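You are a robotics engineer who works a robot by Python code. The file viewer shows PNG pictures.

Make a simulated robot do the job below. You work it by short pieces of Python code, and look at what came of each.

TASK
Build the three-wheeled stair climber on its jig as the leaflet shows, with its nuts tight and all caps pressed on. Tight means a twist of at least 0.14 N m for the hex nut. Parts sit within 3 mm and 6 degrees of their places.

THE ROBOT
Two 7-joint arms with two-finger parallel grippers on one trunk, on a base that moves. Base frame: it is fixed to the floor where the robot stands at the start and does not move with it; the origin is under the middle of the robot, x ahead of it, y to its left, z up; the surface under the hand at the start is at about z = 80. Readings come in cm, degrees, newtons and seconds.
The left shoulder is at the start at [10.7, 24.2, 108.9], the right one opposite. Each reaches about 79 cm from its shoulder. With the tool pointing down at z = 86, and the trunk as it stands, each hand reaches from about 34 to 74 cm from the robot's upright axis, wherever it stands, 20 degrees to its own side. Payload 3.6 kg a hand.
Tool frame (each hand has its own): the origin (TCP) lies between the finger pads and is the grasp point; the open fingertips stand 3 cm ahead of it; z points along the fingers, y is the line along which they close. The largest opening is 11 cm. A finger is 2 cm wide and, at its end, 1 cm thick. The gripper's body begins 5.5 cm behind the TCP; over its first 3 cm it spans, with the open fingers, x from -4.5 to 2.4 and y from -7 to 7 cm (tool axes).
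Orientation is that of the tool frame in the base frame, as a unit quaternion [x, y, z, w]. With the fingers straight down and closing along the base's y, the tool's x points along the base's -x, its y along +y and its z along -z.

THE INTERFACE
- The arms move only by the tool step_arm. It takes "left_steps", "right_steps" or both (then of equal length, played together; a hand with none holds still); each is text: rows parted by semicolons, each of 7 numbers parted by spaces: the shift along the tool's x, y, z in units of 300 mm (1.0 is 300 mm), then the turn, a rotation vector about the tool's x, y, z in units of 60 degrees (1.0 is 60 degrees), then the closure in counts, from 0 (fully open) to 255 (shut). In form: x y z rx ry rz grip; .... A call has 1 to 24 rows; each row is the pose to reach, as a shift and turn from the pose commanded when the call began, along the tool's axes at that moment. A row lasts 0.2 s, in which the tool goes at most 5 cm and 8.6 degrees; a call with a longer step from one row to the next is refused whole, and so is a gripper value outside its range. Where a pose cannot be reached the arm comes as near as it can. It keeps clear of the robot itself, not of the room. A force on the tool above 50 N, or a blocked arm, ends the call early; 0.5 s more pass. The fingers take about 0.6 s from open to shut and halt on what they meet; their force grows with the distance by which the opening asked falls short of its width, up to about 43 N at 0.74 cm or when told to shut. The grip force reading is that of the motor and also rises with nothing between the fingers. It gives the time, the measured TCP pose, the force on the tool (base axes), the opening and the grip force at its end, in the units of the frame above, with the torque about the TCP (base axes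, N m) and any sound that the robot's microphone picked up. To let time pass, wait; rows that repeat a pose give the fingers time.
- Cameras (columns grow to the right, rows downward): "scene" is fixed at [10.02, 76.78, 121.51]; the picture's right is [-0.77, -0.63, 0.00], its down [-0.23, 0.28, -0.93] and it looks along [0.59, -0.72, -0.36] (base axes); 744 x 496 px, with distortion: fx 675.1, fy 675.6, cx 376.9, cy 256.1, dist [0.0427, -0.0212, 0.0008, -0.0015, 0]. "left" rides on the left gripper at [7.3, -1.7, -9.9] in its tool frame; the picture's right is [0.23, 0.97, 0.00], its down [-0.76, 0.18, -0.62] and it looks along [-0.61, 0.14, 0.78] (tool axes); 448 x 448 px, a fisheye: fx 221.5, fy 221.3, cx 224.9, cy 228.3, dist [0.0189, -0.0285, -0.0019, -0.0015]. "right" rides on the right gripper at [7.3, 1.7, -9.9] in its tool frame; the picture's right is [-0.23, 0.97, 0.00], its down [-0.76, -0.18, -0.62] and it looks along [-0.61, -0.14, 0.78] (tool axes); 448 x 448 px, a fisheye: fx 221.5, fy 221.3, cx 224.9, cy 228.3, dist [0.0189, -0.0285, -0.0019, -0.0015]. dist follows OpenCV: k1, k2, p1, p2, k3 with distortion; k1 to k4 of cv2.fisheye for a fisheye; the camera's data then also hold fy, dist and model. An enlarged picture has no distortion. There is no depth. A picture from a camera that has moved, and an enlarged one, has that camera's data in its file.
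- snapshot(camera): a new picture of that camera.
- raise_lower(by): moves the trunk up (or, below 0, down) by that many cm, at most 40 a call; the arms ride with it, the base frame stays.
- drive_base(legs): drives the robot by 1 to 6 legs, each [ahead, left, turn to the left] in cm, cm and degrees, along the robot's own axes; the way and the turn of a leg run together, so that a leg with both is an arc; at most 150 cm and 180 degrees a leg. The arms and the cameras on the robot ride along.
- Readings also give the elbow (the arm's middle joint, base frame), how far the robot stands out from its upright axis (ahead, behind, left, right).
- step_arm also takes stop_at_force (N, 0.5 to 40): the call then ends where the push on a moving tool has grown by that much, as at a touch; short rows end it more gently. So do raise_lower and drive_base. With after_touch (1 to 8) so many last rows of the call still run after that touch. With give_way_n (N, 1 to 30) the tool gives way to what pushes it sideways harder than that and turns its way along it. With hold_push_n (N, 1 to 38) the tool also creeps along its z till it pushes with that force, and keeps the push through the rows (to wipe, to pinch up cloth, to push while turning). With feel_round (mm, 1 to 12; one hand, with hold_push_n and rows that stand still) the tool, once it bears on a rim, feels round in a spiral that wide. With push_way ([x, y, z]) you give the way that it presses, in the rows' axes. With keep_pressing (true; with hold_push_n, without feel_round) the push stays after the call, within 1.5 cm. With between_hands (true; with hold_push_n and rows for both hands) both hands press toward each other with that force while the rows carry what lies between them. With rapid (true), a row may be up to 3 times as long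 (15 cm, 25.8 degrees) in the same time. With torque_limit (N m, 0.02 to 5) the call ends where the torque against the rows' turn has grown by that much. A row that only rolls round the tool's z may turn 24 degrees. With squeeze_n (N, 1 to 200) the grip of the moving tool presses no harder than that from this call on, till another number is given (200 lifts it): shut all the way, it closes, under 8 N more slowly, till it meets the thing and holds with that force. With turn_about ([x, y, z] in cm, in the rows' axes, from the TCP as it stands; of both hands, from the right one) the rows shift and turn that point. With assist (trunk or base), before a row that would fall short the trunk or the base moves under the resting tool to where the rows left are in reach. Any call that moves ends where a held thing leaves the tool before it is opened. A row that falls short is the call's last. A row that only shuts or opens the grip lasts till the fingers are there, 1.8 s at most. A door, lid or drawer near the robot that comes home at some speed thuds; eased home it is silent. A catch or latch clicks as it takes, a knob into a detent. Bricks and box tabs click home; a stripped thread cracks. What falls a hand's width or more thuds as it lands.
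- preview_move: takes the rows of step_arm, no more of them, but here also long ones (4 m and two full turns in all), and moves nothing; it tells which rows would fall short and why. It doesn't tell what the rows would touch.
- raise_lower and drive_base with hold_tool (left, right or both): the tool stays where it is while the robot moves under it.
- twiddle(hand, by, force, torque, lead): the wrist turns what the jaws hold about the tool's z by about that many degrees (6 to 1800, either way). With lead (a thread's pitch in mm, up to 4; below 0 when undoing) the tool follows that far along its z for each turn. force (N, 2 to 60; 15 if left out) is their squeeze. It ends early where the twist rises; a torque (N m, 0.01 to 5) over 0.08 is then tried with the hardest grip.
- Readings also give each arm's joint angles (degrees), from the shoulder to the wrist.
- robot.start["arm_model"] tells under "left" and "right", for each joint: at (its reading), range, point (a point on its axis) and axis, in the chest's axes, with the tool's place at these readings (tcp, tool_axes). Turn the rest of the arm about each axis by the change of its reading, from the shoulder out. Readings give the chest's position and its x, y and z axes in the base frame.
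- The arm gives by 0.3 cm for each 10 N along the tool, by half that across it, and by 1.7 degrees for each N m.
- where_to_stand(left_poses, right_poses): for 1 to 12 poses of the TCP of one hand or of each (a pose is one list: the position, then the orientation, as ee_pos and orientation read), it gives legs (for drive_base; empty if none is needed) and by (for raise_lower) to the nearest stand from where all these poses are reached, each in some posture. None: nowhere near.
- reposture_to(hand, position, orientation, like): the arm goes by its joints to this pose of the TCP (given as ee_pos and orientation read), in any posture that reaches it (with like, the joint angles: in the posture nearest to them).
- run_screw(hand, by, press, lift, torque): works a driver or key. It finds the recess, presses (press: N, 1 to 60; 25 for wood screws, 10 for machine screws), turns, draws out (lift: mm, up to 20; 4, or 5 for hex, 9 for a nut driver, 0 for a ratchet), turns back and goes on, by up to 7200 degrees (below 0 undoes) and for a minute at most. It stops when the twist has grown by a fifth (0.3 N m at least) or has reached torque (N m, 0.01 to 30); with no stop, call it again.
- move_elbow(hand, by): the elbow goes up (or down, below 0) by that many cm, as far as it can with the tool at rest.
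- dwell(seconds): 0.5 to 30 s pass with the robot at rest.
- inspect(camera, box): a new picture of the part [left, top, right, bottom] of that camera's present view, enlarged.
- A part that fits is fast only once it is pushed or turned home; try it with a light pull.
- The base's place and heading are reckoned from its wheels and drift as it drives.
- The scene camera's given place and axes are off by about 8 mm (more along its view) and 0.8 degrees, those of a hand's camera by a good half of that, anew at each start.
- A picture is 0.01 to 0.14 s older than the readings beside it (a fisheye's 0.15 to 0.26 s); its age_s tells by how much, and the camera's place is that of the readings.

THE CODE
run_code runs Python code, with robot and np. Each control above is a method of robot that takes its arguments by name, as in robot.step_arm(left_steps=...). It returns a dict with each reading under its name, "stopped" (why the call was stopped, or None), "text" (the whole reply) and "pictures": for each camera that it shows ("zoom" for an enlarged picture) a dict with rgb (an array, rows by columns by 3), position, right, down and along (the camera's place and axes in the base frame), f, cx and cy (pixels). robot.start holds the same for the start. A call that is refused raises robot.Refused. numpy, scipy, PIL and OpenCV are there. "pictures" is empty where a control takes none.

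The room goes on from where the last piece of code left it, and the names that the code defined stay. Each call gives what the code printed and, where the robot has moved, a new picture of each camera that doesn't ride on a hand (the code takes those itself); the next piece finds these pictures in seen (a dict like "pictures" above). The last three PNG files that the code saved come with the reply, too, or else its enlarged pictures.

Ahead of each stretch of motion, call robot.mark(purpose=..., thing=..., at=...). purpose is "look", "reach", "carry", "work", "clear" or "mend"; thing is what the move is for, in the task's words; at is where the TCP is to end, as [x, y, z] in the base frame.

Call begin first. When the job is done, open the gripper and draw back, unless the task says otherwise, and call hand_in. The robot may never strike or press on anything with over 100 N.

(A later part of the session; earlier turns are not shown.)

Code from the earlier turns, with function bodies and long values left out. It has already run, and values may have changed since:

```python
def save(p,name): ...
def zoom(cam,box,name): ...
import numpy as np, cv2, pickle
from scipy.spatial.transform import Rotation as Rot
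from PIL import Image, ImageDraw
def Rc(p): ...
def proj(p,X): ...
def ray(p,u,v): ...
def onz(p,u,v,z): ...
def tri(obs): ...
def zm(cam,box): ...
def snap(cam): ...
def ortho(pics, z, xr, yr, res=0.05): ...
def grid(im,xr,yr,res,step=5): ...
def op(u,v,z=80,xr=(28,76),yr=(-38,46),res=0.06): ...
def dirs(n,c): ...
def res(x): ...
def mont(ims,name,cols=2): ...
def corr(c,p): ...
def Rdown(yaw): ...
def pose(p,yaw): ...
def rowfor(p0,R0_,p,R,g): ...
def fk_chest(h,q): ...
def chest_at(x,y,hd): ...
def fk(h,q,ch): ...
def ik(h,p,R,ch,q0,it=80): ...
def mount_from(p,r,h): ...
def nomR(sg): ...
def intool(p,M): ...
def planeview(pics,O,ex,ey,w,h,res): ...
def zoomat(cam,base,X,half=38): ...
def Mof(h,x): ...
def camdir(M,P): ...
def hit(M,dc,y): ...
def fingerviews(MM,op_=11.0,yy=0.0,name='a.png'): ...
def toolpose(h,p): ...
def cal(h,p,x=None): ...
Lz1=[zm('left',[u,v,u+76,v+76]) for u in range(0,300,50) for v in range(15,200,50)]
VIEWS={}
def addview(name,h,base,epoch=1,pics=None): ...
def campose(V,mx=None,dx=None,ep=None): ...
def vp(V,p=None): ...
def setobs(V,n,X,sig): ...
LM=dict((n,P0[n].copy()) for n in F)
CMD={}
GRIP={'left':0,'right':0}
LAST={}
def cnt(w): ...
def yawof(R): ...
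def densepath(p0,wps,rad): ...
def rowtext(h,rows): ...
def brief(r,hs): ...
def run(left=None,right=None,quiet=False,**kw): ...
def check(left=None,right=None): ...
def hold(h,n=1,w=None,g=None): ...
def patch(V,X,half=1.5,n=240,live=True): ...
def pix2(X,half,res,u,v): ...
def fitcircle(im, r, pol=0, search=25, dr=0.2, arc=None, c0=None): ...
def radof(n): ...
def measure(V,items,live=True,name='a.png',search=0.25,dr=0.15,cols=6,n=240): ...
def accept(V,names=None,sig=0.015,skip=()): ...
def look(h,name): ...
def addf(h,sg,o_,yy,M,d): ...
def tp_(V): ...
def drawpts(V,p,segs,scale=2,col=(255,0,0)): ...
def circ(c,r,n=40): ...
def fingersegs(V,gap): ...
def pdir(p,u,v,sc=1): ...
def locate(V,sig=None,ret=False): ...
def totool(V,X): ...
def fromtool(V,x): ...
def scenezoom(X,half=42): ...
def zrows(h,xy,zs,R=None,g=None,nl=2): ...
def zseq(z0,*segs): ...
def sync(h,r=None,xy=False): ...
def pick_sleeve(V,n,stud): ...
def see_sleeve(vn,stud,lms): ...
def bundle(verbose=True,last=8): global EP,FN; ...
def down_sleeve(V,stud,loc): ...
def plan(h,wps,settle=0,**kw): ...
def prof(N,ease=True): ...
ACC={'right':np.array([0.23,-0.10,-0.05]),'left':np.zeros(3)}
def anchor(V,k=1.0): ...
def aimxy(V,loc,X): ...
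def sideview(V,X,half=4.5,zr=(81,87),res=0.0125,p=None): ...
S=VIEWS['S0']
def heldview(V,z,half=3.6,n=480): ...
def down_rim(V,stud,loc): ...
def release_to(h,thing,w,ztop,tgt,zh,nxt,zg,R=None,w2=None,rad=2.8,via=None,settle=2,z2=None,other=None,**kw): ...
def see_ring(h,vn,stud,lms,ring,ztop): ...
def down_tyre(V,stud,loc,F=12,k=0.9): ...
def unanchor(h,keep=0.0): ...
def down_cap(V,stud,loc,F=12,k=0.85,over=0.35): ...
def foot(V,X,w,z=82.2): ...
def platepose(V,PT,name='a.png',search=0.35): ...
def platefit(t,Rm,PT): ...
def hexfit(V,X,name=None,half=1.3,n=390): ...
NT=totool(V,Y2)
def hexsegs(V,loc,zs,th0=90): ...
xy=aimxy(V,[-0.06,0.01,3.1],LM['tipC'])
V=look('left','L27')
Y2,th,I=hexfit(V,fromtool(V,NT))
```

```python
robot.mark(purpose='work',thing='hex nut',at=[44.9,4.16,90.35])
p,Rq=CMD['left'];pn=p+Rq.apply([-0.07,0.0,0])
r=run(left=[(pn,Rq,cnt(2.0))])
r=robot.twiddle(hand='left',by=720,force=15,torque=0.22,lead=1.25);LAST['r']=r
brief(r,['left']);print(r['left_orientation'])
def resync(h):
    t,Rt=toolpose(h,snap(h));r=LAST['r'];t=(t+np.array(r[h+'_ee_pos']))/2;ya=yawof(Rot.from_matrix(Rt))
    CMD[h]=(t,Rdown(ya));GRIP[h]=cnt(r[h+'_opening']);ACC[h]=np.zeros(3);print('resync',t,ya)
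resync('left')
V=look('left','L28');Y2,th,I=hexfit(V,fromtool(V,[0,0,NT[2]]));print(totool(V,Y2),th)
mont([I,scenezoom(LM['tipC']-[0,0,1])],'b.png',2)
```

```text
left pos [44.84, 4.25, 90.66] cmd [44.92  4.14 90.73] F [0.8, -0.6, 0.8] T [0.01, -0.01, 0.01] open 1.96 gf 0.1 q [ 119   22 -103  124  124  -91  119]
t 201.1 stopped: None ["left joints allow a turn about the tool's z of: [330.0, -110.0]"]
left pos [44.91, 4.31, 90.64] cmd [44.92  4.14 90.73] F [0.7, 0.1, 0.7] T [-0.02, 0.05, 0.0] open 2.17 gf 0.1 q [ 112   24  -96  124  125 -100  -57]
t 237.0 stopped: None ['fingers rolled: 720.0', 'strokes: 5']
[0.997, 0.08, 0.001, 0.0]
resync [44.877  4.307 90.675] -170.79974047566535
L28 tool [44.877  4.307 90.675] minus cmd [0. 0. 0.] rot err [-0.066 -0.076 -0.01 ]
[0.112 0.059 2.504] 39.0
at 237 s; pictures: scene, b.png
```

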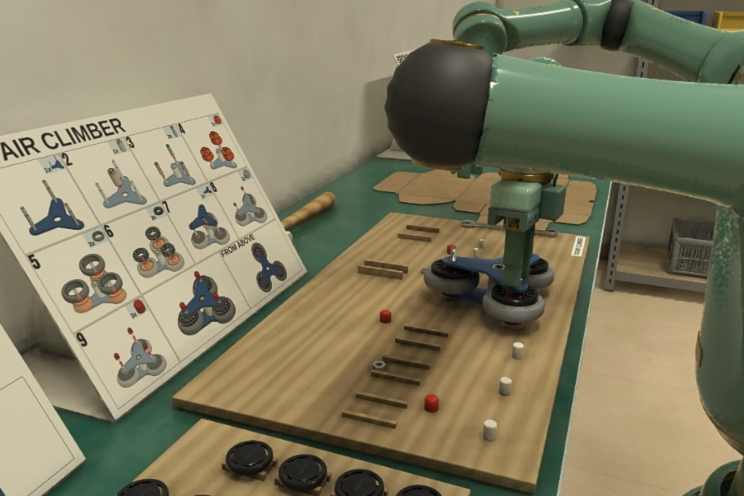

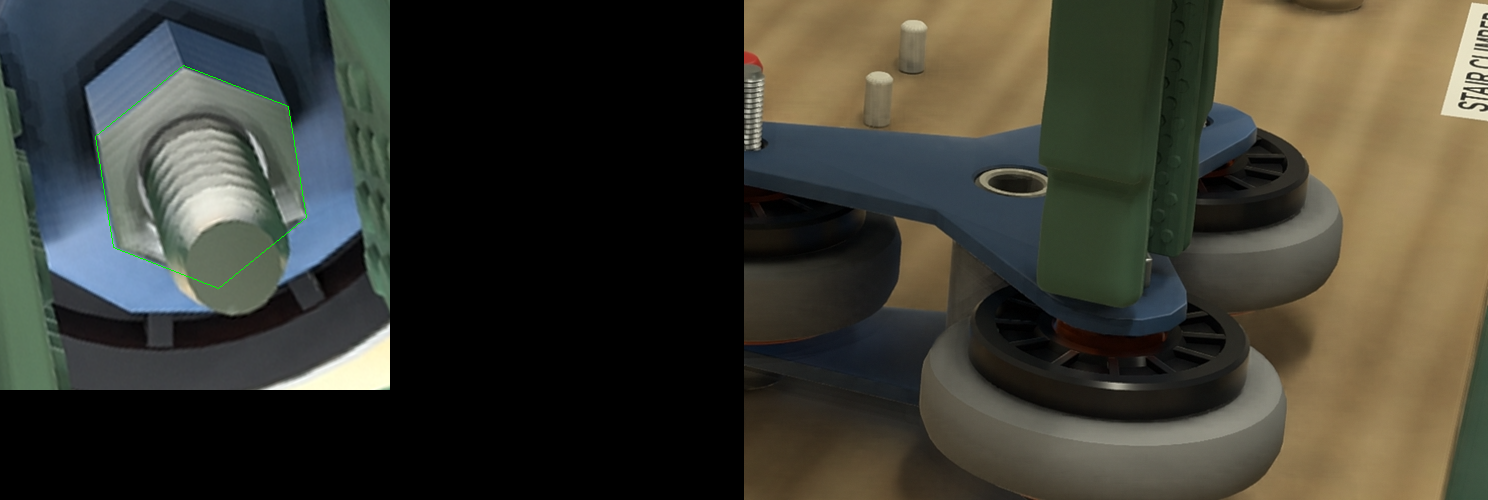

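```python
p,Rq=CMD['left'];pn=p+Rq.apply([0.03,0.05,0.2])
r=run(left=[(pn,Rq,GRIP['left'])])
r=robot.twiddle(hand='left',by=900,force=15,torque=0.22,lead=1.25);LAST['r']=r
brief(r,['left']);resync('left')
V=look('left','L29');Y2,th,I=hexfit(V,np.r_[LM['tipC'][:2],87.85]);print(totool(V,Y2),th)
mont([I,scenezoom(LM['tipC']-[0,0,1])],'b.png',2)
```

```text
left pos [44.94, 4.12, 90.51] cmd [44.91  4.26 90.47] F [-0.4, -0.1, -0.2] T [0.01, 0.0, 0.0] open 2.17 gf 0.0 q [ 111   23  -96  124  124 -100  -57]
t 237.5 stopped: None ["left joints allow a turn about the tool's z of: [150.0, -290.0]"]
left pos [44.8, 4.22, 90.72] cmd [44.91  4.26 90.47] F [0.2, 0.3, 0.0] T [0.01, -0.01, -0.01] open 2.1 gf 0.1 q [113  23 -98 125 124 -98 -60]
t 293.2 stopped: None ['fingers rolled: 900.0', 'strokes: 7']
resync [44.877  4.24  90.624] -172.12268578677015
L29 tool [44.877  4.24  90.624] minus cmd [0. 0. 0.] rot err [-0.155 -0.436  0.058]
[ 0.071 -0.079  2.775] 18.0
at 293 s; pictures: scene, b.png
```

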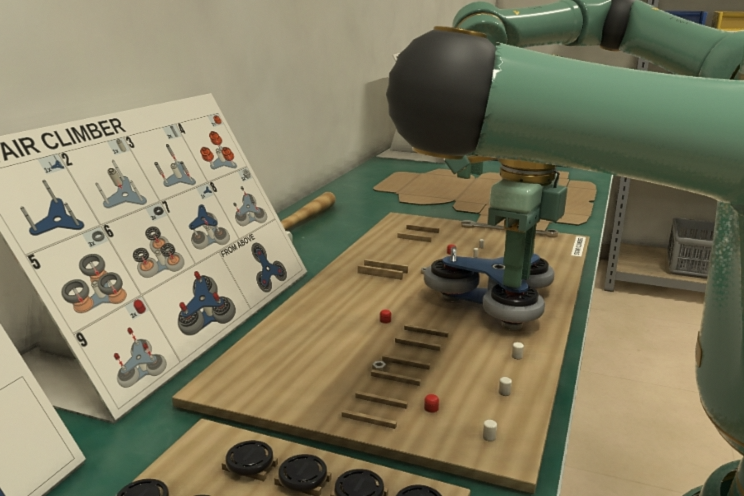

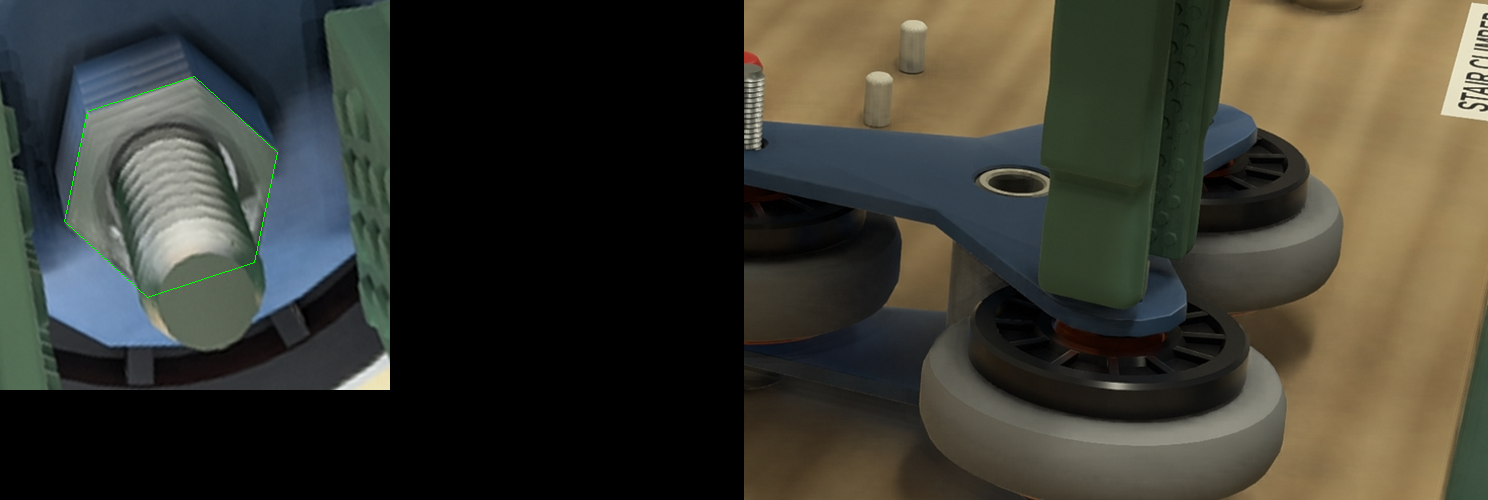

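```python
robot.mark(purpose='work',thing='hex nut',at=[Y2[0],Y2[1],90.28])
y0=yawof(CMD['left'][1]);dy=((th-90-y0)%60)-60;print(y0,dy)
r=run(left=plan('left',[[Y2[0],Y2[1],90.27]],R=y0+dy,N=4,ease=False),stop_at_force=4)
r=run(left=hold('left',2,g=255),squeeze_n=200)
V=look('left','L30');Y3,th,I=hexfit(V,np.r_[LM['tipC'][:2],87.83]);print(totool(V,Y3),th);I.save('a.png')
```

```text
-172.12268578677015 -19.87731421322985
left pos [44.9, 4.27, 90.25] cmd [44.96  4.32 90.27] F [0.4, 0.4, -0.1] T [-0.04, 0.01, 0.01] open 2.1 gf 0.1 q [ 110   24  -96  125  124 -102  -78]
t 294.4 stopped: None ["left joints allow a turn about the tool's z of: [130.0, -310.0]"]
left pos [44.89, 4.22, 90.24] cmd [44.96  4.32 90.27] F [-1.6, -1.9, 0.8] T [0.01, 0.05, 0.01] open 1.16 gf 43.4 q [ 110   24  -96  124  124 -101  -78]
t 295.1 stopped: None ["left joints allow a turn about the tool's z of: [130.0, -310.0]"]
L30 tool [44.948  4.25  90.228] minus cmd [-0.01  -0.07  -0.042] rot err [-0.191 -0.337  0.149]
[-0.264 -0.066  2.396] 18.0
at 295 s; pictures: scene, a.png
```

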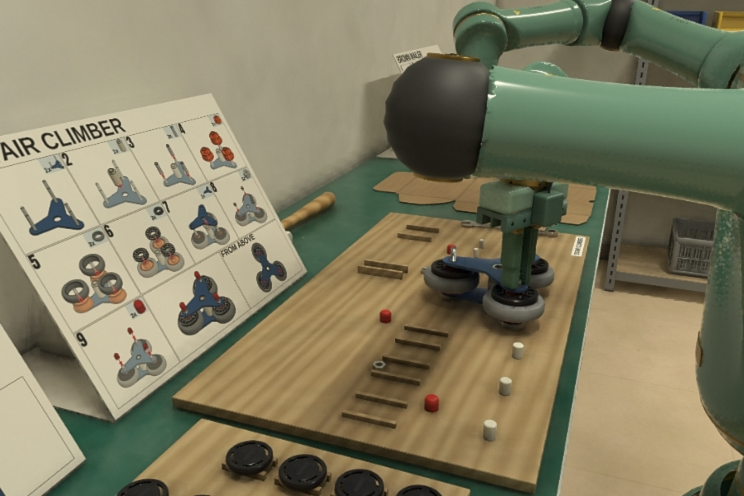

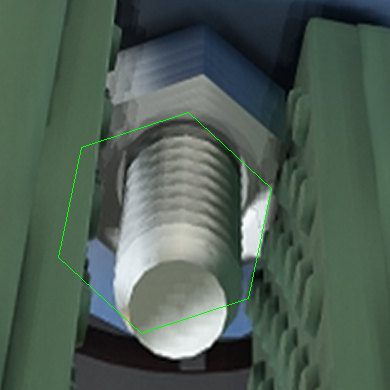

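```python
def tighten(h,deg=48,step=2.0,T=0.22):
    p,Rq=CMD[h];y0=yawof(Rq)
    rows=[(p,Rq*Rot.from_euler('z',a,degrees=True),255) for a in np.arange(step,deg+.01,step)]
    r=run(**{h:rows},torque_limit=T)
    y1=yawof(Rot.from_quat(r[h+'_orientation']));print('turned',(y0-y1+180)%360-180)
    if r['stopped']: CMD[h]=(p,Rdown(y1))
    return r
r=tighten('left')
```

```text
left pos [44.87, 4.24, 90.23] cmd [44.96  4.32 90.17] F [0.0, -3.4, 1.0] T [-0.1, 0.11, -0.01] open 1.16 gf 43.4 q [ 105   24  -91  125  124 -107 -103]
t 300.2 stopped: stopped in row 16 (left hand): the torque grew by the amount asked; the commanded pose is now the measured one ["left joints allow a turn about the tool's z of: [100.0, -340.0]", 'stopped in row 16 (left hand): the torque grew by the amount asked; the commanded pose is now the measured one']
turned 27.62141798265722
at 300 s; pictures: scene
```

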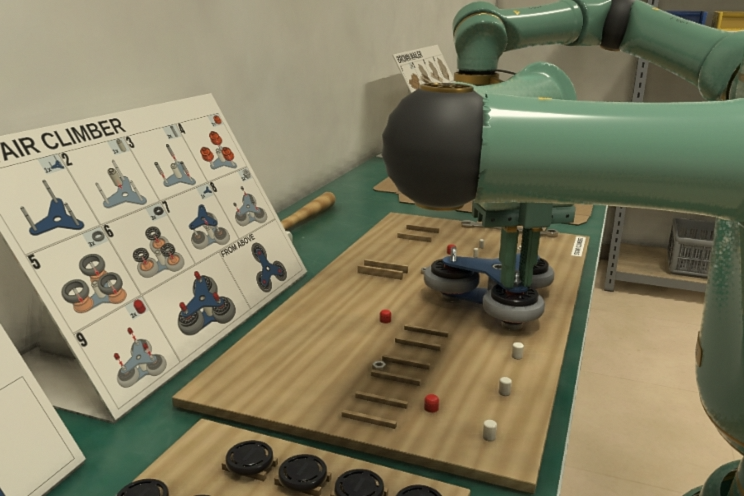

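```python
resync('left');GRIP['left']=255
p,Rq=CMD['left']
rows=[(p,Rq*Rot.from_euler('z',a,degrees=True),255) for a in (1,2,3,3,3)]
r=run(left=rows,torque_limit=0.3)
print(yawof(Rq)-yawof(Rot.from_quat(r['left_orientation'])))
V=look('left','L31');Y3,th,I=hexfit(V,np.r_[LM['tipC'][:2],87.83]);print(totool(V,Y3),th);I.save('a.png')
```

```text
resync [44.946  4.27  90.173] 140.32274650465286
left pos [44.88, 4.24, 90.23] cmd [44.95  4.27 90.17] F [-2.7, -1.7, 1.4] T [-0.02, 0.17, 0.16] open 1.16 gf 43.3 q [ 105   24  -91  124  124 -107 -105]
t 302.1 stopped: None ["left joints allow a turn about the tool's z of: [100.0, -350.0]"]
2.626690076652949
L31 tool [44.894  4.283 90.2  ] minus cmd [-0.052  0.013  0.027] rot err [-0.62  -0.262  0.397]
[ 0.071 -0.06   2.37 ] 49.5
at 302 s; pictures: scene, a.png
```

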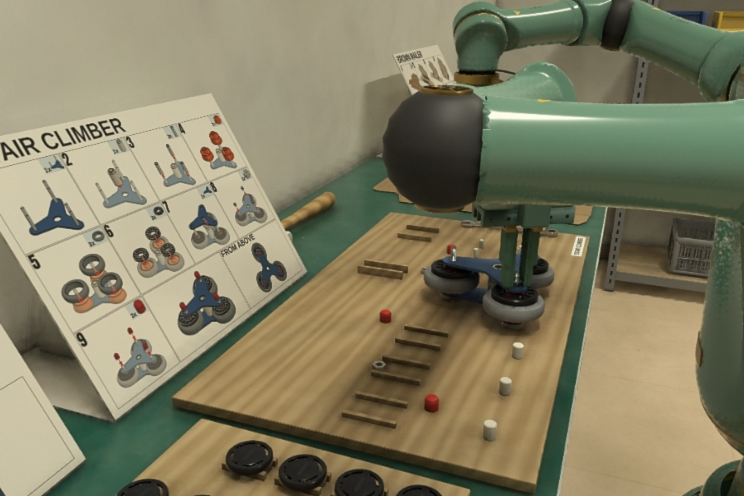

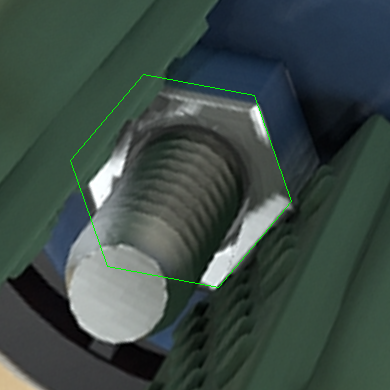

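```python
p,Rq=CMD['left']
rows=[(p,Rq*Rot.from_euler('z',a,degrees=True),255) for a in (2,4,6,6,6)]
r=run(left=rows,torque_limit=0.18)
V=look('left','L31');Y3,th,I=hexfit(V,np.r_[LM['tipC'][:2],87.83]);print(yawof(Rot.from_matrix(V['Rt'])),th);I.save('a.png')
```

```text
left pos [44.88, 4.23, 90.23] cmd [44.95  4.27 90.17] F [-2.7, 0.4, 0.7] T [-0.04, 0.01, 0.1] open 1.17 gf 43.2 q [ 104   24  -90  124  125 -109 -111]
t 304.0 stopped: None ["left joints allow a turn about the tool's z of: [90.0, -350.0]"]
L31 tool [44.933  4.227 90.238] minus cmd [-0.013 -0.043  0.065] rot err [-0.535 -0.296  0.556]
131.87986277783554 57.0
at 304 s; pictures: scene, a.png
```

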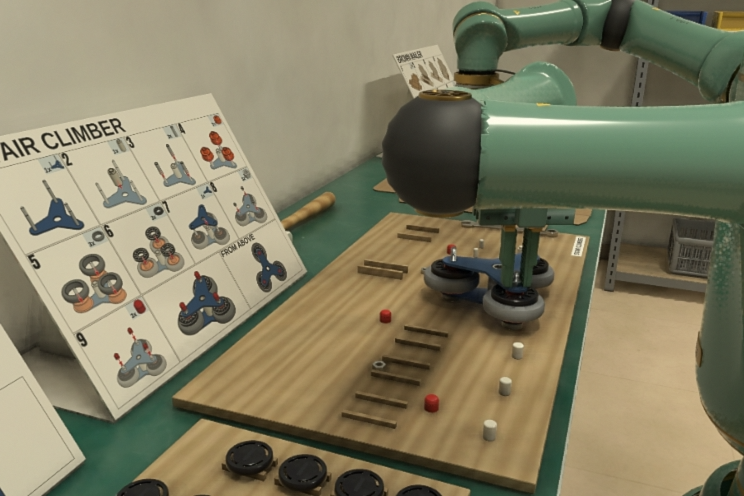

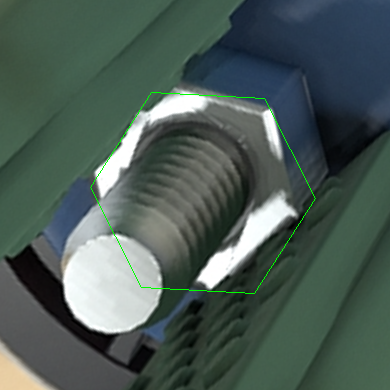

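```python
r=tighten('left',deg=36,step=1.5,T=0.15)
```

```text
left pos [44.9, 4.23, 90.23] cmd [44.95  4.27 90.19] F [-1.7, 0.9, 1.7] T [-0.06, 0.06, 0.0] open 1.16 gf 43.3 q [ 104   24  -90  124  125 -109 -112]
t 305.0 stopped: stopped in row 3 (left hand): the torque grew by the amount asked; the commanded pose is now the measured one ["left joints allow a turn about the tool's z of: [90.0, -350.0]", 'stopped in row 3 (left hand): the torque grew by the amount asked; the commanded pose is now the measured one']
turned 1.3754972069926623
at 305 s; pictures: scene
```

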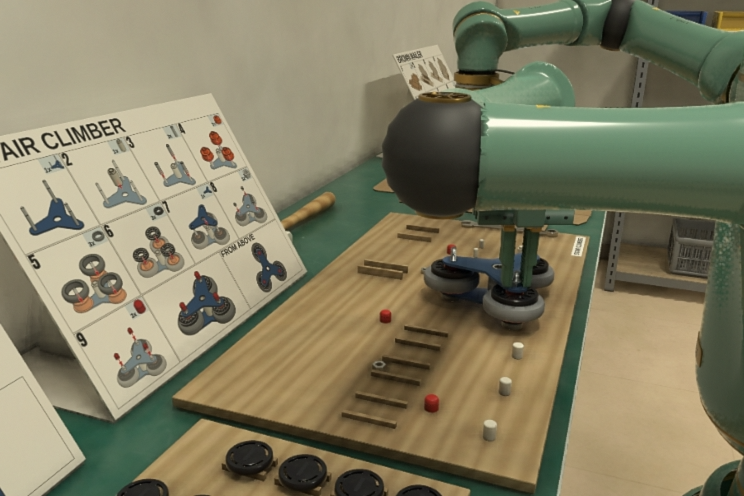

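```python
X=LM['nut2'];ims=[]
for vn in('L2','L3','L16','L7'):
    W=VIEWS[vn];pics=[vp(W,p) for p in W['pics']]
    if vn=='L2': pics=[vp(VIEWS['L1'],p) for p in Lz1]
    im=planeview(pics,[X[0]+4,X[1]+4,82.05],[0,-1,0],[-1,0,0],480,480,8/480);I=Image.fromarray(im);d=ImageDraw.Draw(I,'RGBA')
    for k in range(0,480,60): d.line([(k,0),(k,480)],fill=(0,255,255,60));d.line([(0,k),(480,k)],fill=(0,255,255,60))
    ims.append(I)
mont(ims[:3],'a.png',3)
sideview(S,X,half=4.5,zr=(79,85)).save('b.png')
```

```text
at 305 s; pictures: a.png, b.png
```

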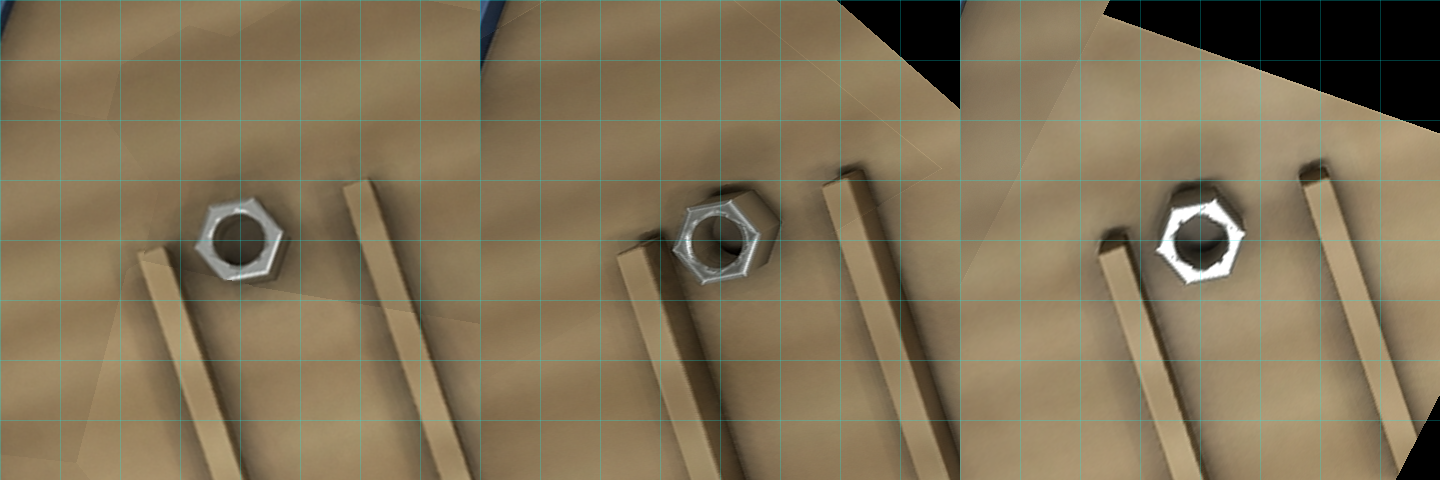

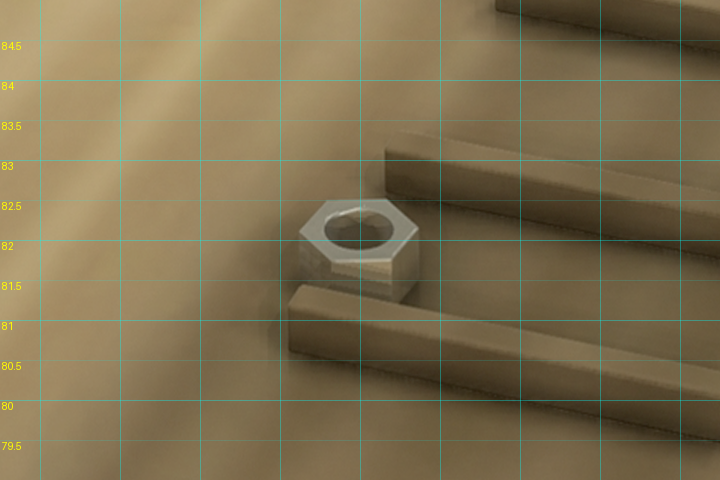

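```python
resync('left');p=CMD['left'][0]
robot.mark(purpose='clear',thing='hex nut',at=[p[0],p[1],95])
GRIP['left']=255;run(left=hold('left',1,w=2.4),quiet=True)
X=LM['nut2'];YN=-80.2;fw=np.array([np.cos(np.radians(YN)),np.sin(np.radians(YN))]);G_=X[:2]+0.42*fw
rows=plan('left',[[p[0],p[1],95.5],[G_[0],G_[1],93],[G_[0],G_[1],87.0]],R=YN,w=1.9,rad=2.8,rs=(0.06,0.92),gs=(0.4,0.8),settle=2);print(len(rows),yawof(CMD['left'][1]),np.degrees((Rdown(YN)*CMD['left'][1].inv()).as_rotvec()))
check(left=rows)
robot.mark(purpose='reach',thing='hex nut',at=[G_[0],G_[1],84.58])
r=run(left=rows)
V=look('left','L32');measure(V,['nut2','tipA','tipC','peg2','peg3'],name='a.png',search=0.3,dr=0.05)
Image.fromarray(V['base']['rgb']).resize((896,896),Image.LANCZOS).save('b.png')
sideview(S,LM['tipC'],half=4.5,zr=(85,91)).save('c.png')
```

```text
resync [44.943  4.299 90.193] 130.04783898794255
27 130.04783898794255 [ -0.     -0.    149.752]
every row is in reach
left pos [51.11, 22.99, 86.92] cmd [51.21 22.98 87.  ] F [-0.4, -0.5, 0.1] T [-0.01, -0.03, 0.0] open 2.0 gf 0.0 q [ 118   45 -115  110  121  -86  -11]
t 311.5 stopped: None ["left joints allow a turn about the tool's z of: [170.0, -200.0]"]
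L32 tool [51.218 22.938 86.898] minus cmd [ 0.006 -0.043 -0.102] rot err [-0.638 -0.025  0.126]
at 312 s; pictures: scene, a.png, b.png, c.png
```

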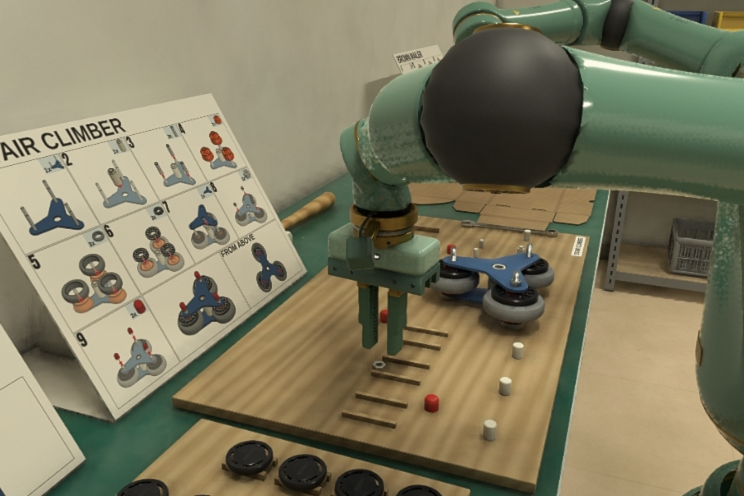

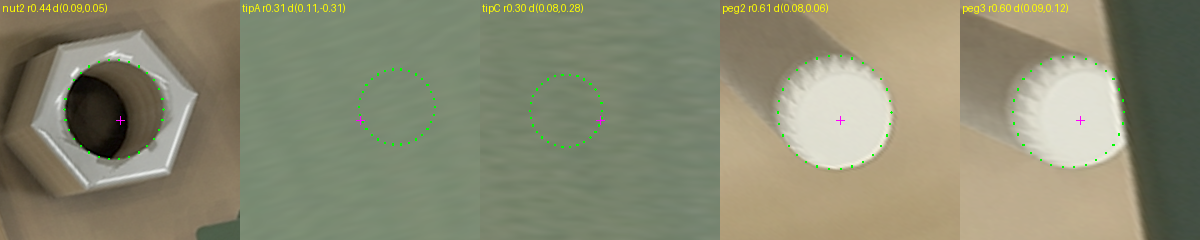

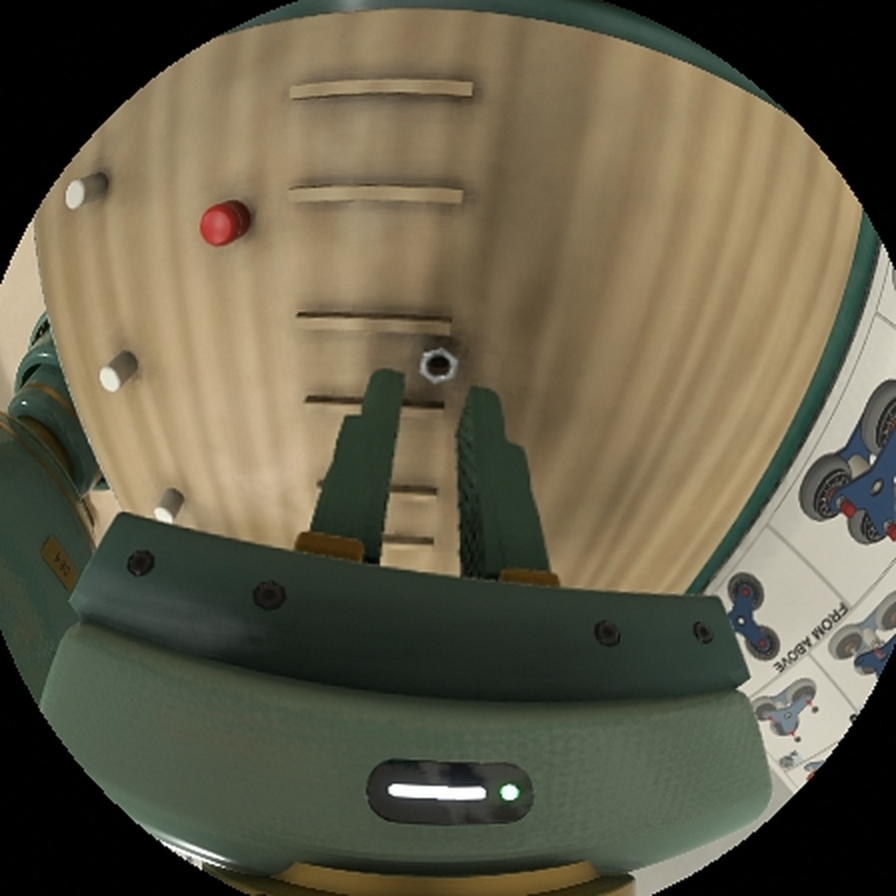

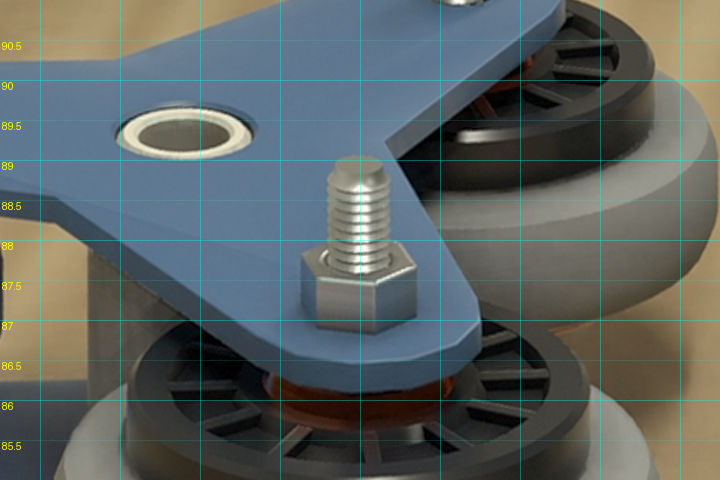

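```python
accept(V,['nut2','peg2','peg3']);locate(V)
Y,th,I=hexfit(V,LM['nut2']);print(Y,th)
anchor(V,0.8);CMD['left']=(CMD['left'][0],Rot.from_euler('x',-0.55,degrees=True)*CMD['left'][1])
G_=Y[:2]+0.42*fw
r=run(left=zrows('left',G_,[86.3,85.7,85.25,84.95,84.75,84.62,84.6],R=Rdown(YN)),stop_at_force=4)
V=look('left','L33');Y2,th,I=hexfit(V,LM['nut2']);print(totool(V,Y2),th)
mont([I,heldview(V,2.6,2.6)],'a.png',2)
```

```text
located [51.145 22.897 86.913] dx [-0.073 -0.041  0.015] [-0.045  0.022  0.034] res {'nut2': 0.02, 'peg2': 0.012, 'peg3': 0.02}
[51.167 23.395 82.135] 12.0
left pos [51.3, 23.06, 84.47] cmd [51.24 22.98 84.6 ] F [-0.5, -0.1, 1.0] T [-0.02, 0.01, 0.0] open 2.0 gf 0.3 q [ 115   44 -116  109  116  -84  -11]
t 313.2 stopped: None ["left joints allow a turn about the tool's z of: [170.0, -200.0]"]
L33 tool [51.339 23.065 84.448] minus cmd [ 0.1    0.084 -0.152] rot err [-0.357 -0.357  0.11 ]
[ 0.414 -0.062  2.31 ] 10.5
at 313 s; pictures: scene, a.png
```

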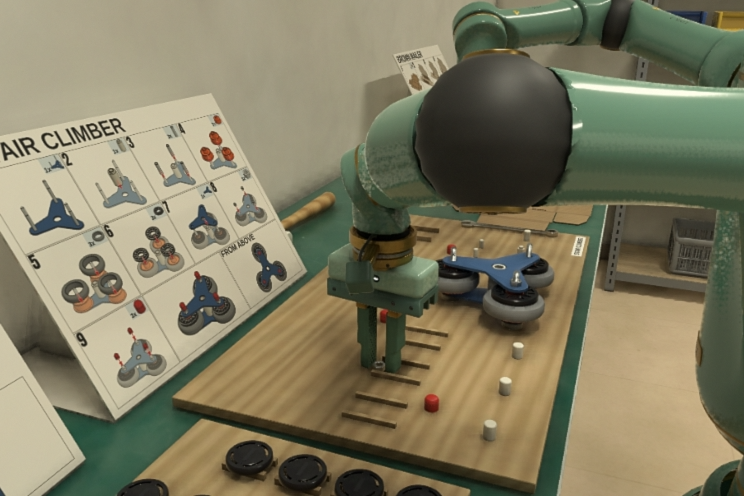

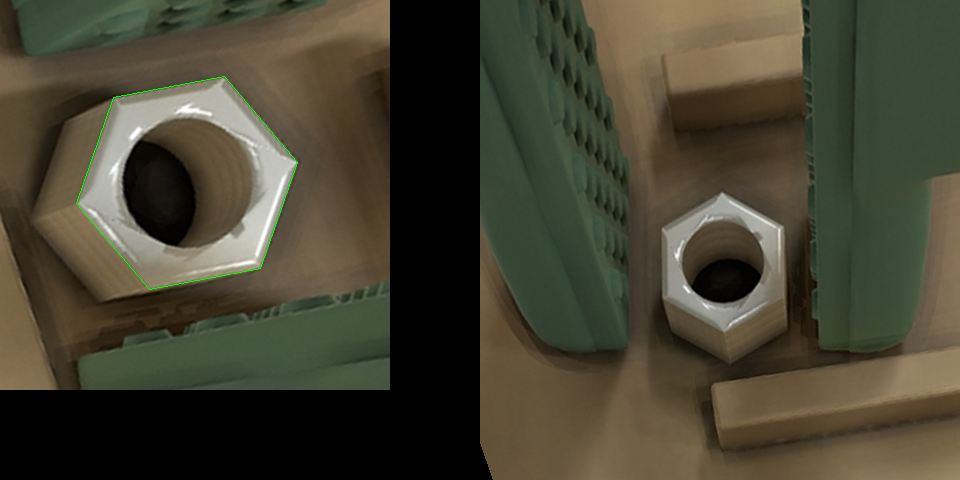

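```python
r=run(left=hold('left',2,g=255),squeeze_n=20)
V=look('left','L34');Y2,th,I0=hexfit(V,LM['nut2']);NT=totool(V,Y2);print(NT,th)
unanchor('left',0.3);p=CMD['left'][0];A_=LM['tipA'];Rg=Rdown(-20);T_=A_-Rg.apply([NT[0],0,0])
robot.mark(purpose='carry',thing='hex nut',at=[T_[0],T_[1],90.65])
r=run(left=plan('left',[[p[0],p[1],92],[T_[0],T_[1],95.5],[T_[0],T_[1],93.3]],R=Rg,rs=(0.1,0.85),rad=3.5,settle=2))
V=look('left','L35')
measure(V,[('tipA',LM['tipA'],0.295,0,(40,200)),'tipC','tipB',('hubtop',LM['hubtop'],0.61,1),'peg3','peg2','nut3'],name='a.png',search=0.3,dr=0.05)
Y2,th,I=hexfit(V,fromtool(V,NT));print(totool(V,Y2),th)
mont([I0,I],'b.png',2)
```

```text
left pos [51.32, 23.02, 84.46] cmd [51.24 22.98 84.6 ] F [0.9, 1.2, 1.9] T [0.03, -0.02, 0.01] open 1.23 gf 20.9 q [ 115   44 -116  109  116  -84  -11]
t 314.8 stopped: None ["left joints allow a turn about the tool's z of: [170.0, -200.0]"]
L34 tool [51.353 22.988 84.469] minus cmd [ 0.114  0.007 -0.131] rot err [-0.138 -0.042  0.24 ]
[0.405 0.004 2.333] 10.5
left pos [55.85, 1.83, 93.13] cmd [55.79  1.87 93.3 ] F [-0.1, 0.0, -0.3] T [0.02, 0.0, -0.03] open 1.22 gf 20.9 q [ 131    6 -119   96  139  -76   60]
t 317.8 stopped: None ["left joints allow a turn about the tool's z of: [280.0, -130.0]"]
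L35 tool [55.858  1.805 93.168] minus cmd [ 0.065 -0.067 -0.132] rot err [ 0.041 -0.262 -0.304]
[ 0.388 -0.004  2.333] 10.5
at 318 s; pictures: scene, a.png, b.png
```

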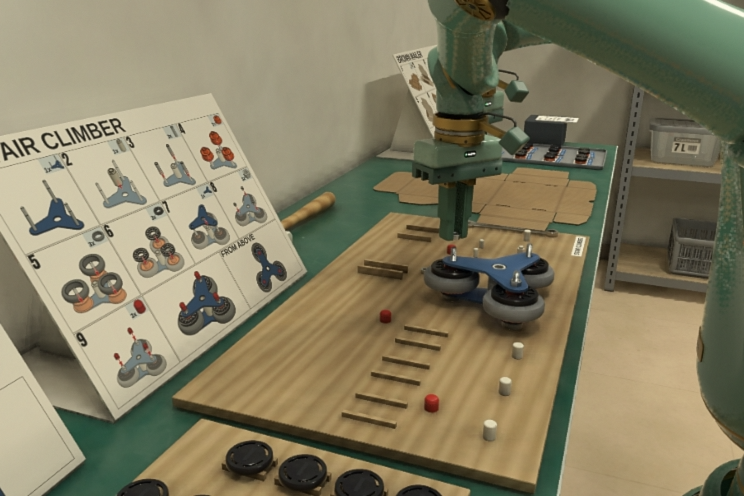

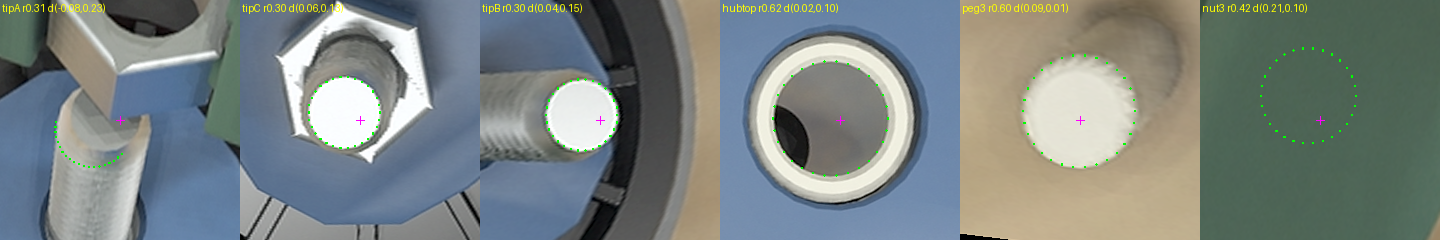

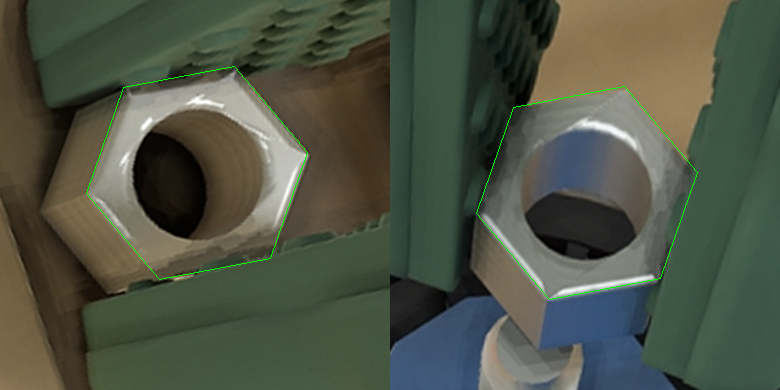

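```python
JIG=['tipA','tipB','tipC','base_c','hubtop']
for v in VIEWS: VIEWS[v]['off']=True
for n in JIG: LM[n]=LM[n]+[-0.04,0.13,0]
accept(V,['tipB','tipC','peg3']);locate(V);anchor(V,0.85)
xy=aimxy(V,[0.39,0,3.0],LM['tipA']);print(xy-CMD['left'][0][:2])
rows=zrows('left',xy,zseq(CMD['left'][0][2],(92.3,0.3),(91.6,0.12),(90.9,0.2),(90.2,0.1)));print(len(rows))
r=run(left=rows,stop_at_force=3)
V=look('left','L36');Y2,th,I=hexfit(V,fromtool(V,NT));print(totool(V,Y2),th)
m=measure(V,['tipA','tipB','tipC'],name='a.png',search=0.25,dr=0.05);print(totool(V,m['tipA']))
mont([I,scenezoom(LM['tipA']-[0,0,1])],'b.png',2)
```

```text
located [55.774  1.801 93.183] dx [-0.084 -0.004  0.016] [-0.013  0.015  0.015] res {'tipC': 0.013, 'tipB': 0.002, 'peg3': 0.004}
[-0.051  0.192]
21
left pos [55.79, 2.05, 90.73] cmd [55.73  2.   90.71] F [2.1, -2.5, -2.6] T [-0.03, -0.07, 0.03] open 1.22 gf 20.8 q [ 129    6 -120   96  135  -74   61]
t 322.0 stopped: stopped in row 19 (left hand): the force on the tool changed by as much as was asked; the commanded pose now lies on the row's line, as far along as the tool got ["left joints allow a turn about the tool's z of: [280.0, -140.0]", "stopped in row 19 (left hand): the force on the tool changed by as much as was asked; the commanded pose now lies on the row's line, as far along as the tool got"]
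L36 tool [55.78   2.012 90.707] minus cmd [0.055 0.008 0.   ] rot err [-0.098 -0.283  0.248]
[0.351 0.051 2.333] 12.0
[ 0.355 -0.001  1.705]
at 322 s; pictures: scene, a.png, b.png
```

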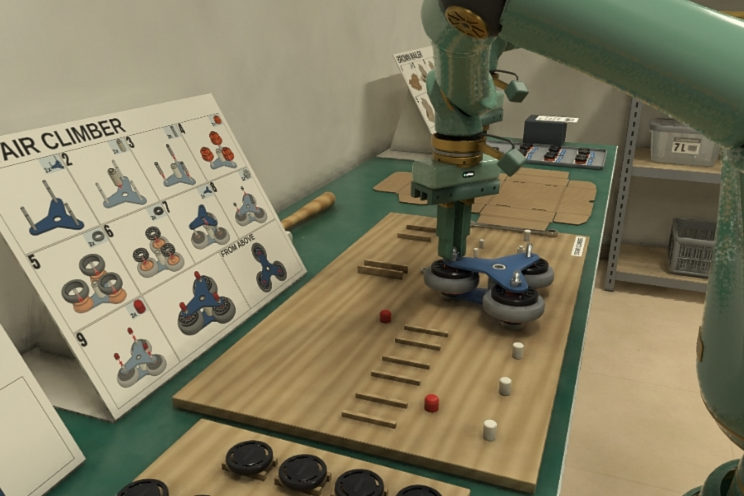

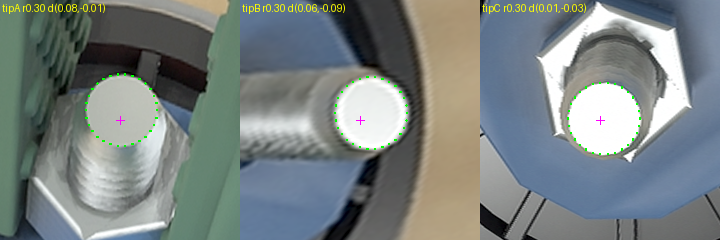

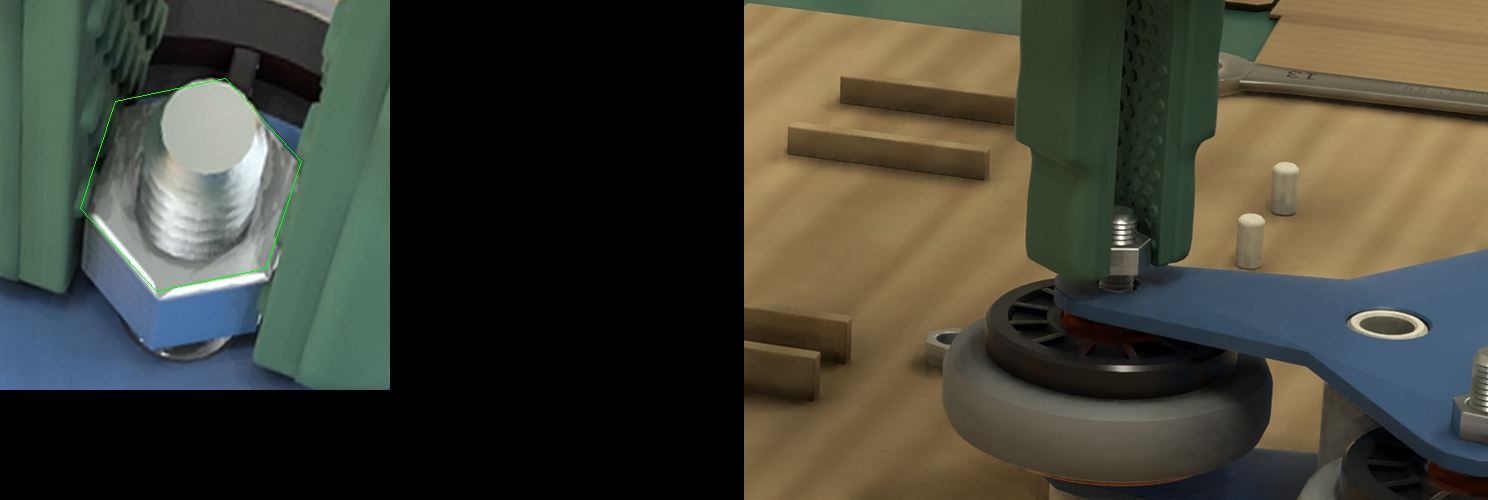

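```python
def roll(h,deg,dz=0.0,step=23,g=None,dxy=(0,0)):
    p,Rq=CMD[h];n=int(np.ceil(abs(deg)/step))+(1 if abs(deg)>100 else 0)
    w=np.ones(n)
    if n>4: w[0]=w[-1]=0.5
    u=np.cumsum(w)/w.sum()
    return [(p+np.r_[dxy,dz]*k,Rq*Rot.from_euler('z',deg*k,degrees=True),GRIP[h] if g is None else g) for k in u]
robot.mark(purpose='work',thing='hex nut',at=[LM['tipA'][0],LM['tipA'][1],90.3])
p,Rq=CMD['left'];d=Rq.apply([0.35,0,0])
run(left=hold('left',1,w=2.2)+[(p+d+[0,0,-0.28],Rq,cnt(2.2))],quiet=True)
r=run(left=roll('left',-59),quiet=True)
r=run(left=hold('left',1,g=255),squeeze_n=30)
V=look('left','L37');m=measure(V,['tipA'],name='a.png',search=0.25,dr=0.05);print(totool(V,m['tipA']))
r=run(left=roll('left',280,dz=-0.1),torque_limit=0.15)
V=look('left','L38');m=measure(V,['tipA'],name='b.png',search=0.25,dr=0.05,n=400);print(totool(V,m['tipA']))
```

```text
left pos [55.36, 2.22, 90.45] cmd [55.4   2.12 90.43] F [2.2, 0.3, 0.1] T [0.0, -0.03, -0.03] open 1.23 gf 24.5 q [ 132    4 -124   97  138  -68  116]
t 324.9 stopped: None ["left joints allow a turn about the tool's z of: [340.0, -80.0]"]
L37 tool [55.426  2.173 90.396] minus cmd [ 0.029  0.049 -0.031] rot err [ 0.054 -0.163  0.255]
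[ 0.04  -0.008  1.396]
left pos [55.41, 2.18, 90.26] cmd [55.4   2.12 90.33] F [-2.7, -1.4, 0.0] T [-0.03, 0.08, 0.06] open 1.23 gf 24.0 q [  90   12  -75   97  125 -130 -130]
t 328.1 stopped: None ["left joints allow a turn about the tool's z of: [60.0, -360.0]"]
L38 tool [55.435  2.147 90.265] minus cmd [ 0.038  0.023 -0.062] rot err [-0.137 -0.137 -0.369]
[ 0.071 -0.003  1.265]
at 328 s; pictures: scene, a.png, b.png
```

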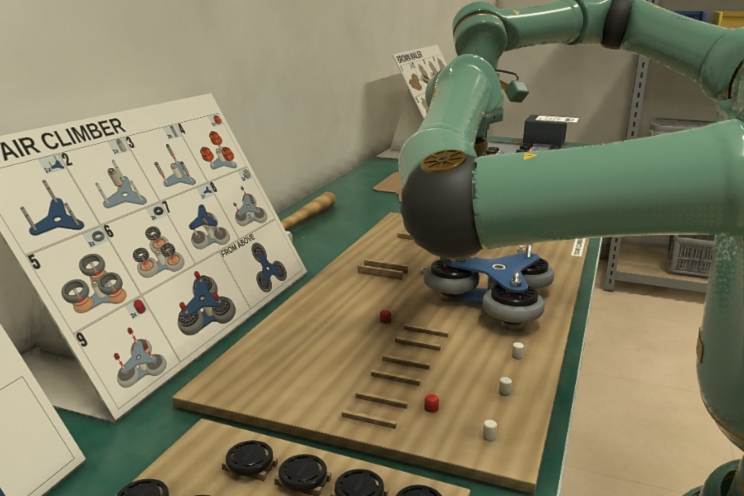

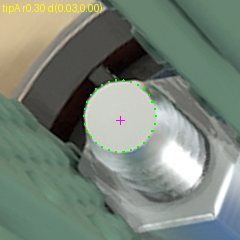

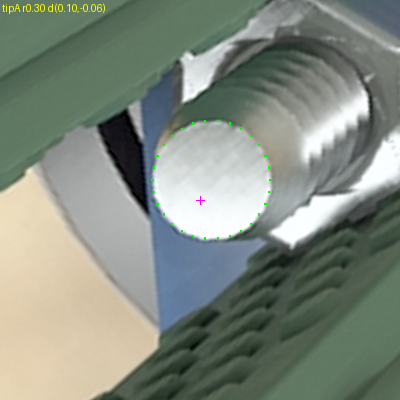

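```python
print(r['left_elbow'])
def stroke(h,back,fwd,T=0.15,z0=90.45,dz=-0.1,sq=30):
    run(**{h:hold(h,1,w=2.2)},quiet=True)
    run(**{h:roll(h,-back,dz=z0-CMD[h][0][2])},quiet=True)
    run(**{h:hold(h,1,g=255)},squeeze_n=sq,quiet=True)
    y0=CMD[h]
    r=run(**{h:roll(h,fwd,dz=dz)},torque_limit=T);print('elbow',r[h+'_elbow'])
    if r['stopped']:
        CMD[h]=(CMD[h][0],Rot.from_quat(r[h+'_orientation']))
    return r
for k in range(3):
    r=stroke('left',300,300 if k else 280)
    if r['stopped'] or r['left_elbow'][2]<98: break
V=look('left','L39');m=measure(V,['tipA'],name='b.png',search=0.25,dr=0.05,n=400);print(totool(V,m['tipA']))
```

```text
[40.93, 26.56, 103.59]
left pos [55.38, 2.14, 90.28] cmd [55.4   2.12 90.35] F [2.8, -1.4, -0.7] T [-0.03, -0.06, -0.03] open 1.22 gf 24.5 q [  91   12  -77   97  124 -127 -111]
t 336.3 stopped: None ["left joints allow a turn about the tool's z of: [80.0, -340.0]"]
elbow [40.74, 26.46, 104.01]
left pos [55.37, 2.08, 90.31] cmd [55.4   2.12 90.35] F [2.3, -2.6, 0.1] T [-0.09, -0.01, -0.04] open 1.2 gf 24.3 q [  90   12  -76   97  124 -129 -110]
t 344.8 stopped: None ["left joints allow a turn about the tool's z of: [80.0, -340.0]"]
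elbow [40.63, 26.47, 103.61]
left pos [55.38, 2.19, 90.29] cmd [55.4   2.12 90.35] F [-2.9, -1.4, -0.2] T [-0.02, 0.02, 0.0] open 1.24 gf 24.3 q [  91   12  -76   97  125 -128 -111]
t 353.1 stopped: None ["left joints allow a turn about the tool's z of: [80.0, -340.0]"]
elbow [40.85, 26.66, 103.59]
L39 tool [55.421  2.179 90.268] minus cmd [ 0.024  0.055 -0.082] rot err [-0.17   0.159 -0.222]
[0.064 0.005 1.268]
at 353 s; pictures: scene, b.png
```

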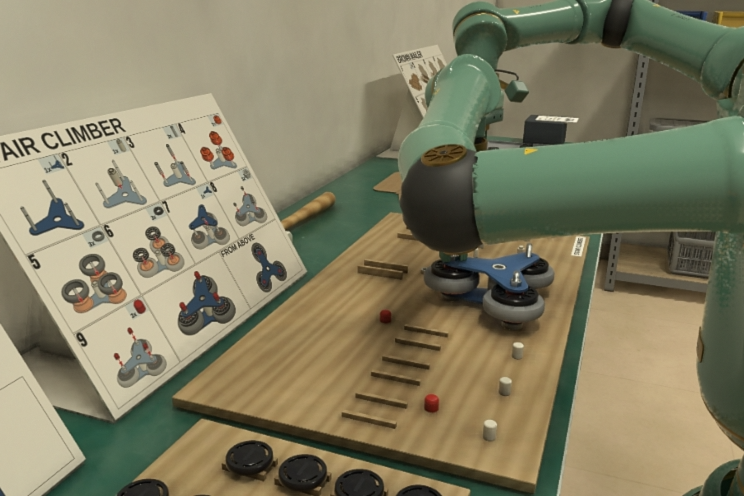

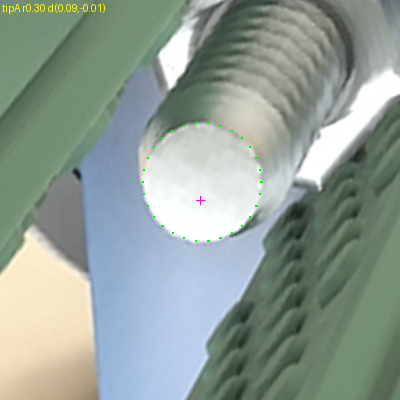

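```python
def laststroke(h,back=300,fwd=288,step=12,T=0.14):
    run(**{h:hold(h,1,w=2.2)},quiet=True)
    run(**{h:roll(h,-back,dz=90.41-CMD[h][0][2])},quiet=True)
    run(**{h:hold(h,1,g=255)},squeeze_n=200,quiet=True)
    p,Rq=CMD[h];n=int(round(fwd/step));y0=yawof(Rq)
    r=run(**{h:[(p+[0,0,-0.07*(i+1)/n],Rq*Rot.from_euler('z',step*(i+1),degrees=True),255) for i in range(n)]},torque_limit=T)
    print('turned',(y0-yawof(Rot.from_quat(r[h+'_orientation'])))%360)
    if r['stopped']: measured(h,r)
    return r
def measured(h,r):
    t,Rt=toolpose(h,snap(h));Ra=Rot.from_matrix(Rt);Rb=Rot.from_quat(r[h+'_orientation'])
    CMD[h]=((t+np.array(r[h+'_ee_pos']))/2,Rot.from_rotvec((Rb*Ra.inv()).as_rotvec()*0.4)*Ra);ACC[h]=np.zeros(3)
r=laststroke('left')
V=look('left','L40');heldv=heldview(V,2.4,2.0);Image.fromarray(heldv).save('a.png')
```

```text
left pos [55.4, 2.04, 90.34] cmd [55.4   2.12 90.34] F [-1.0, -0.1, 1.4] T [-0.02, -0.01, 0.14] open 1.19 gf 42.9 q [  93   12  -78   97  125 -125  -99]
t 363.0 stopped: None ["left joints allow a turn about the tool's z of: [90.0, -330.0]"]
turned 287.7115699940531
L40 tool [55.429  2.078 90.307] minus cmd [ 0.033 -0.046 -0.033] rot err [0.045 0.098 0.352]
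at 363 s; pictures: scene, a.png
```

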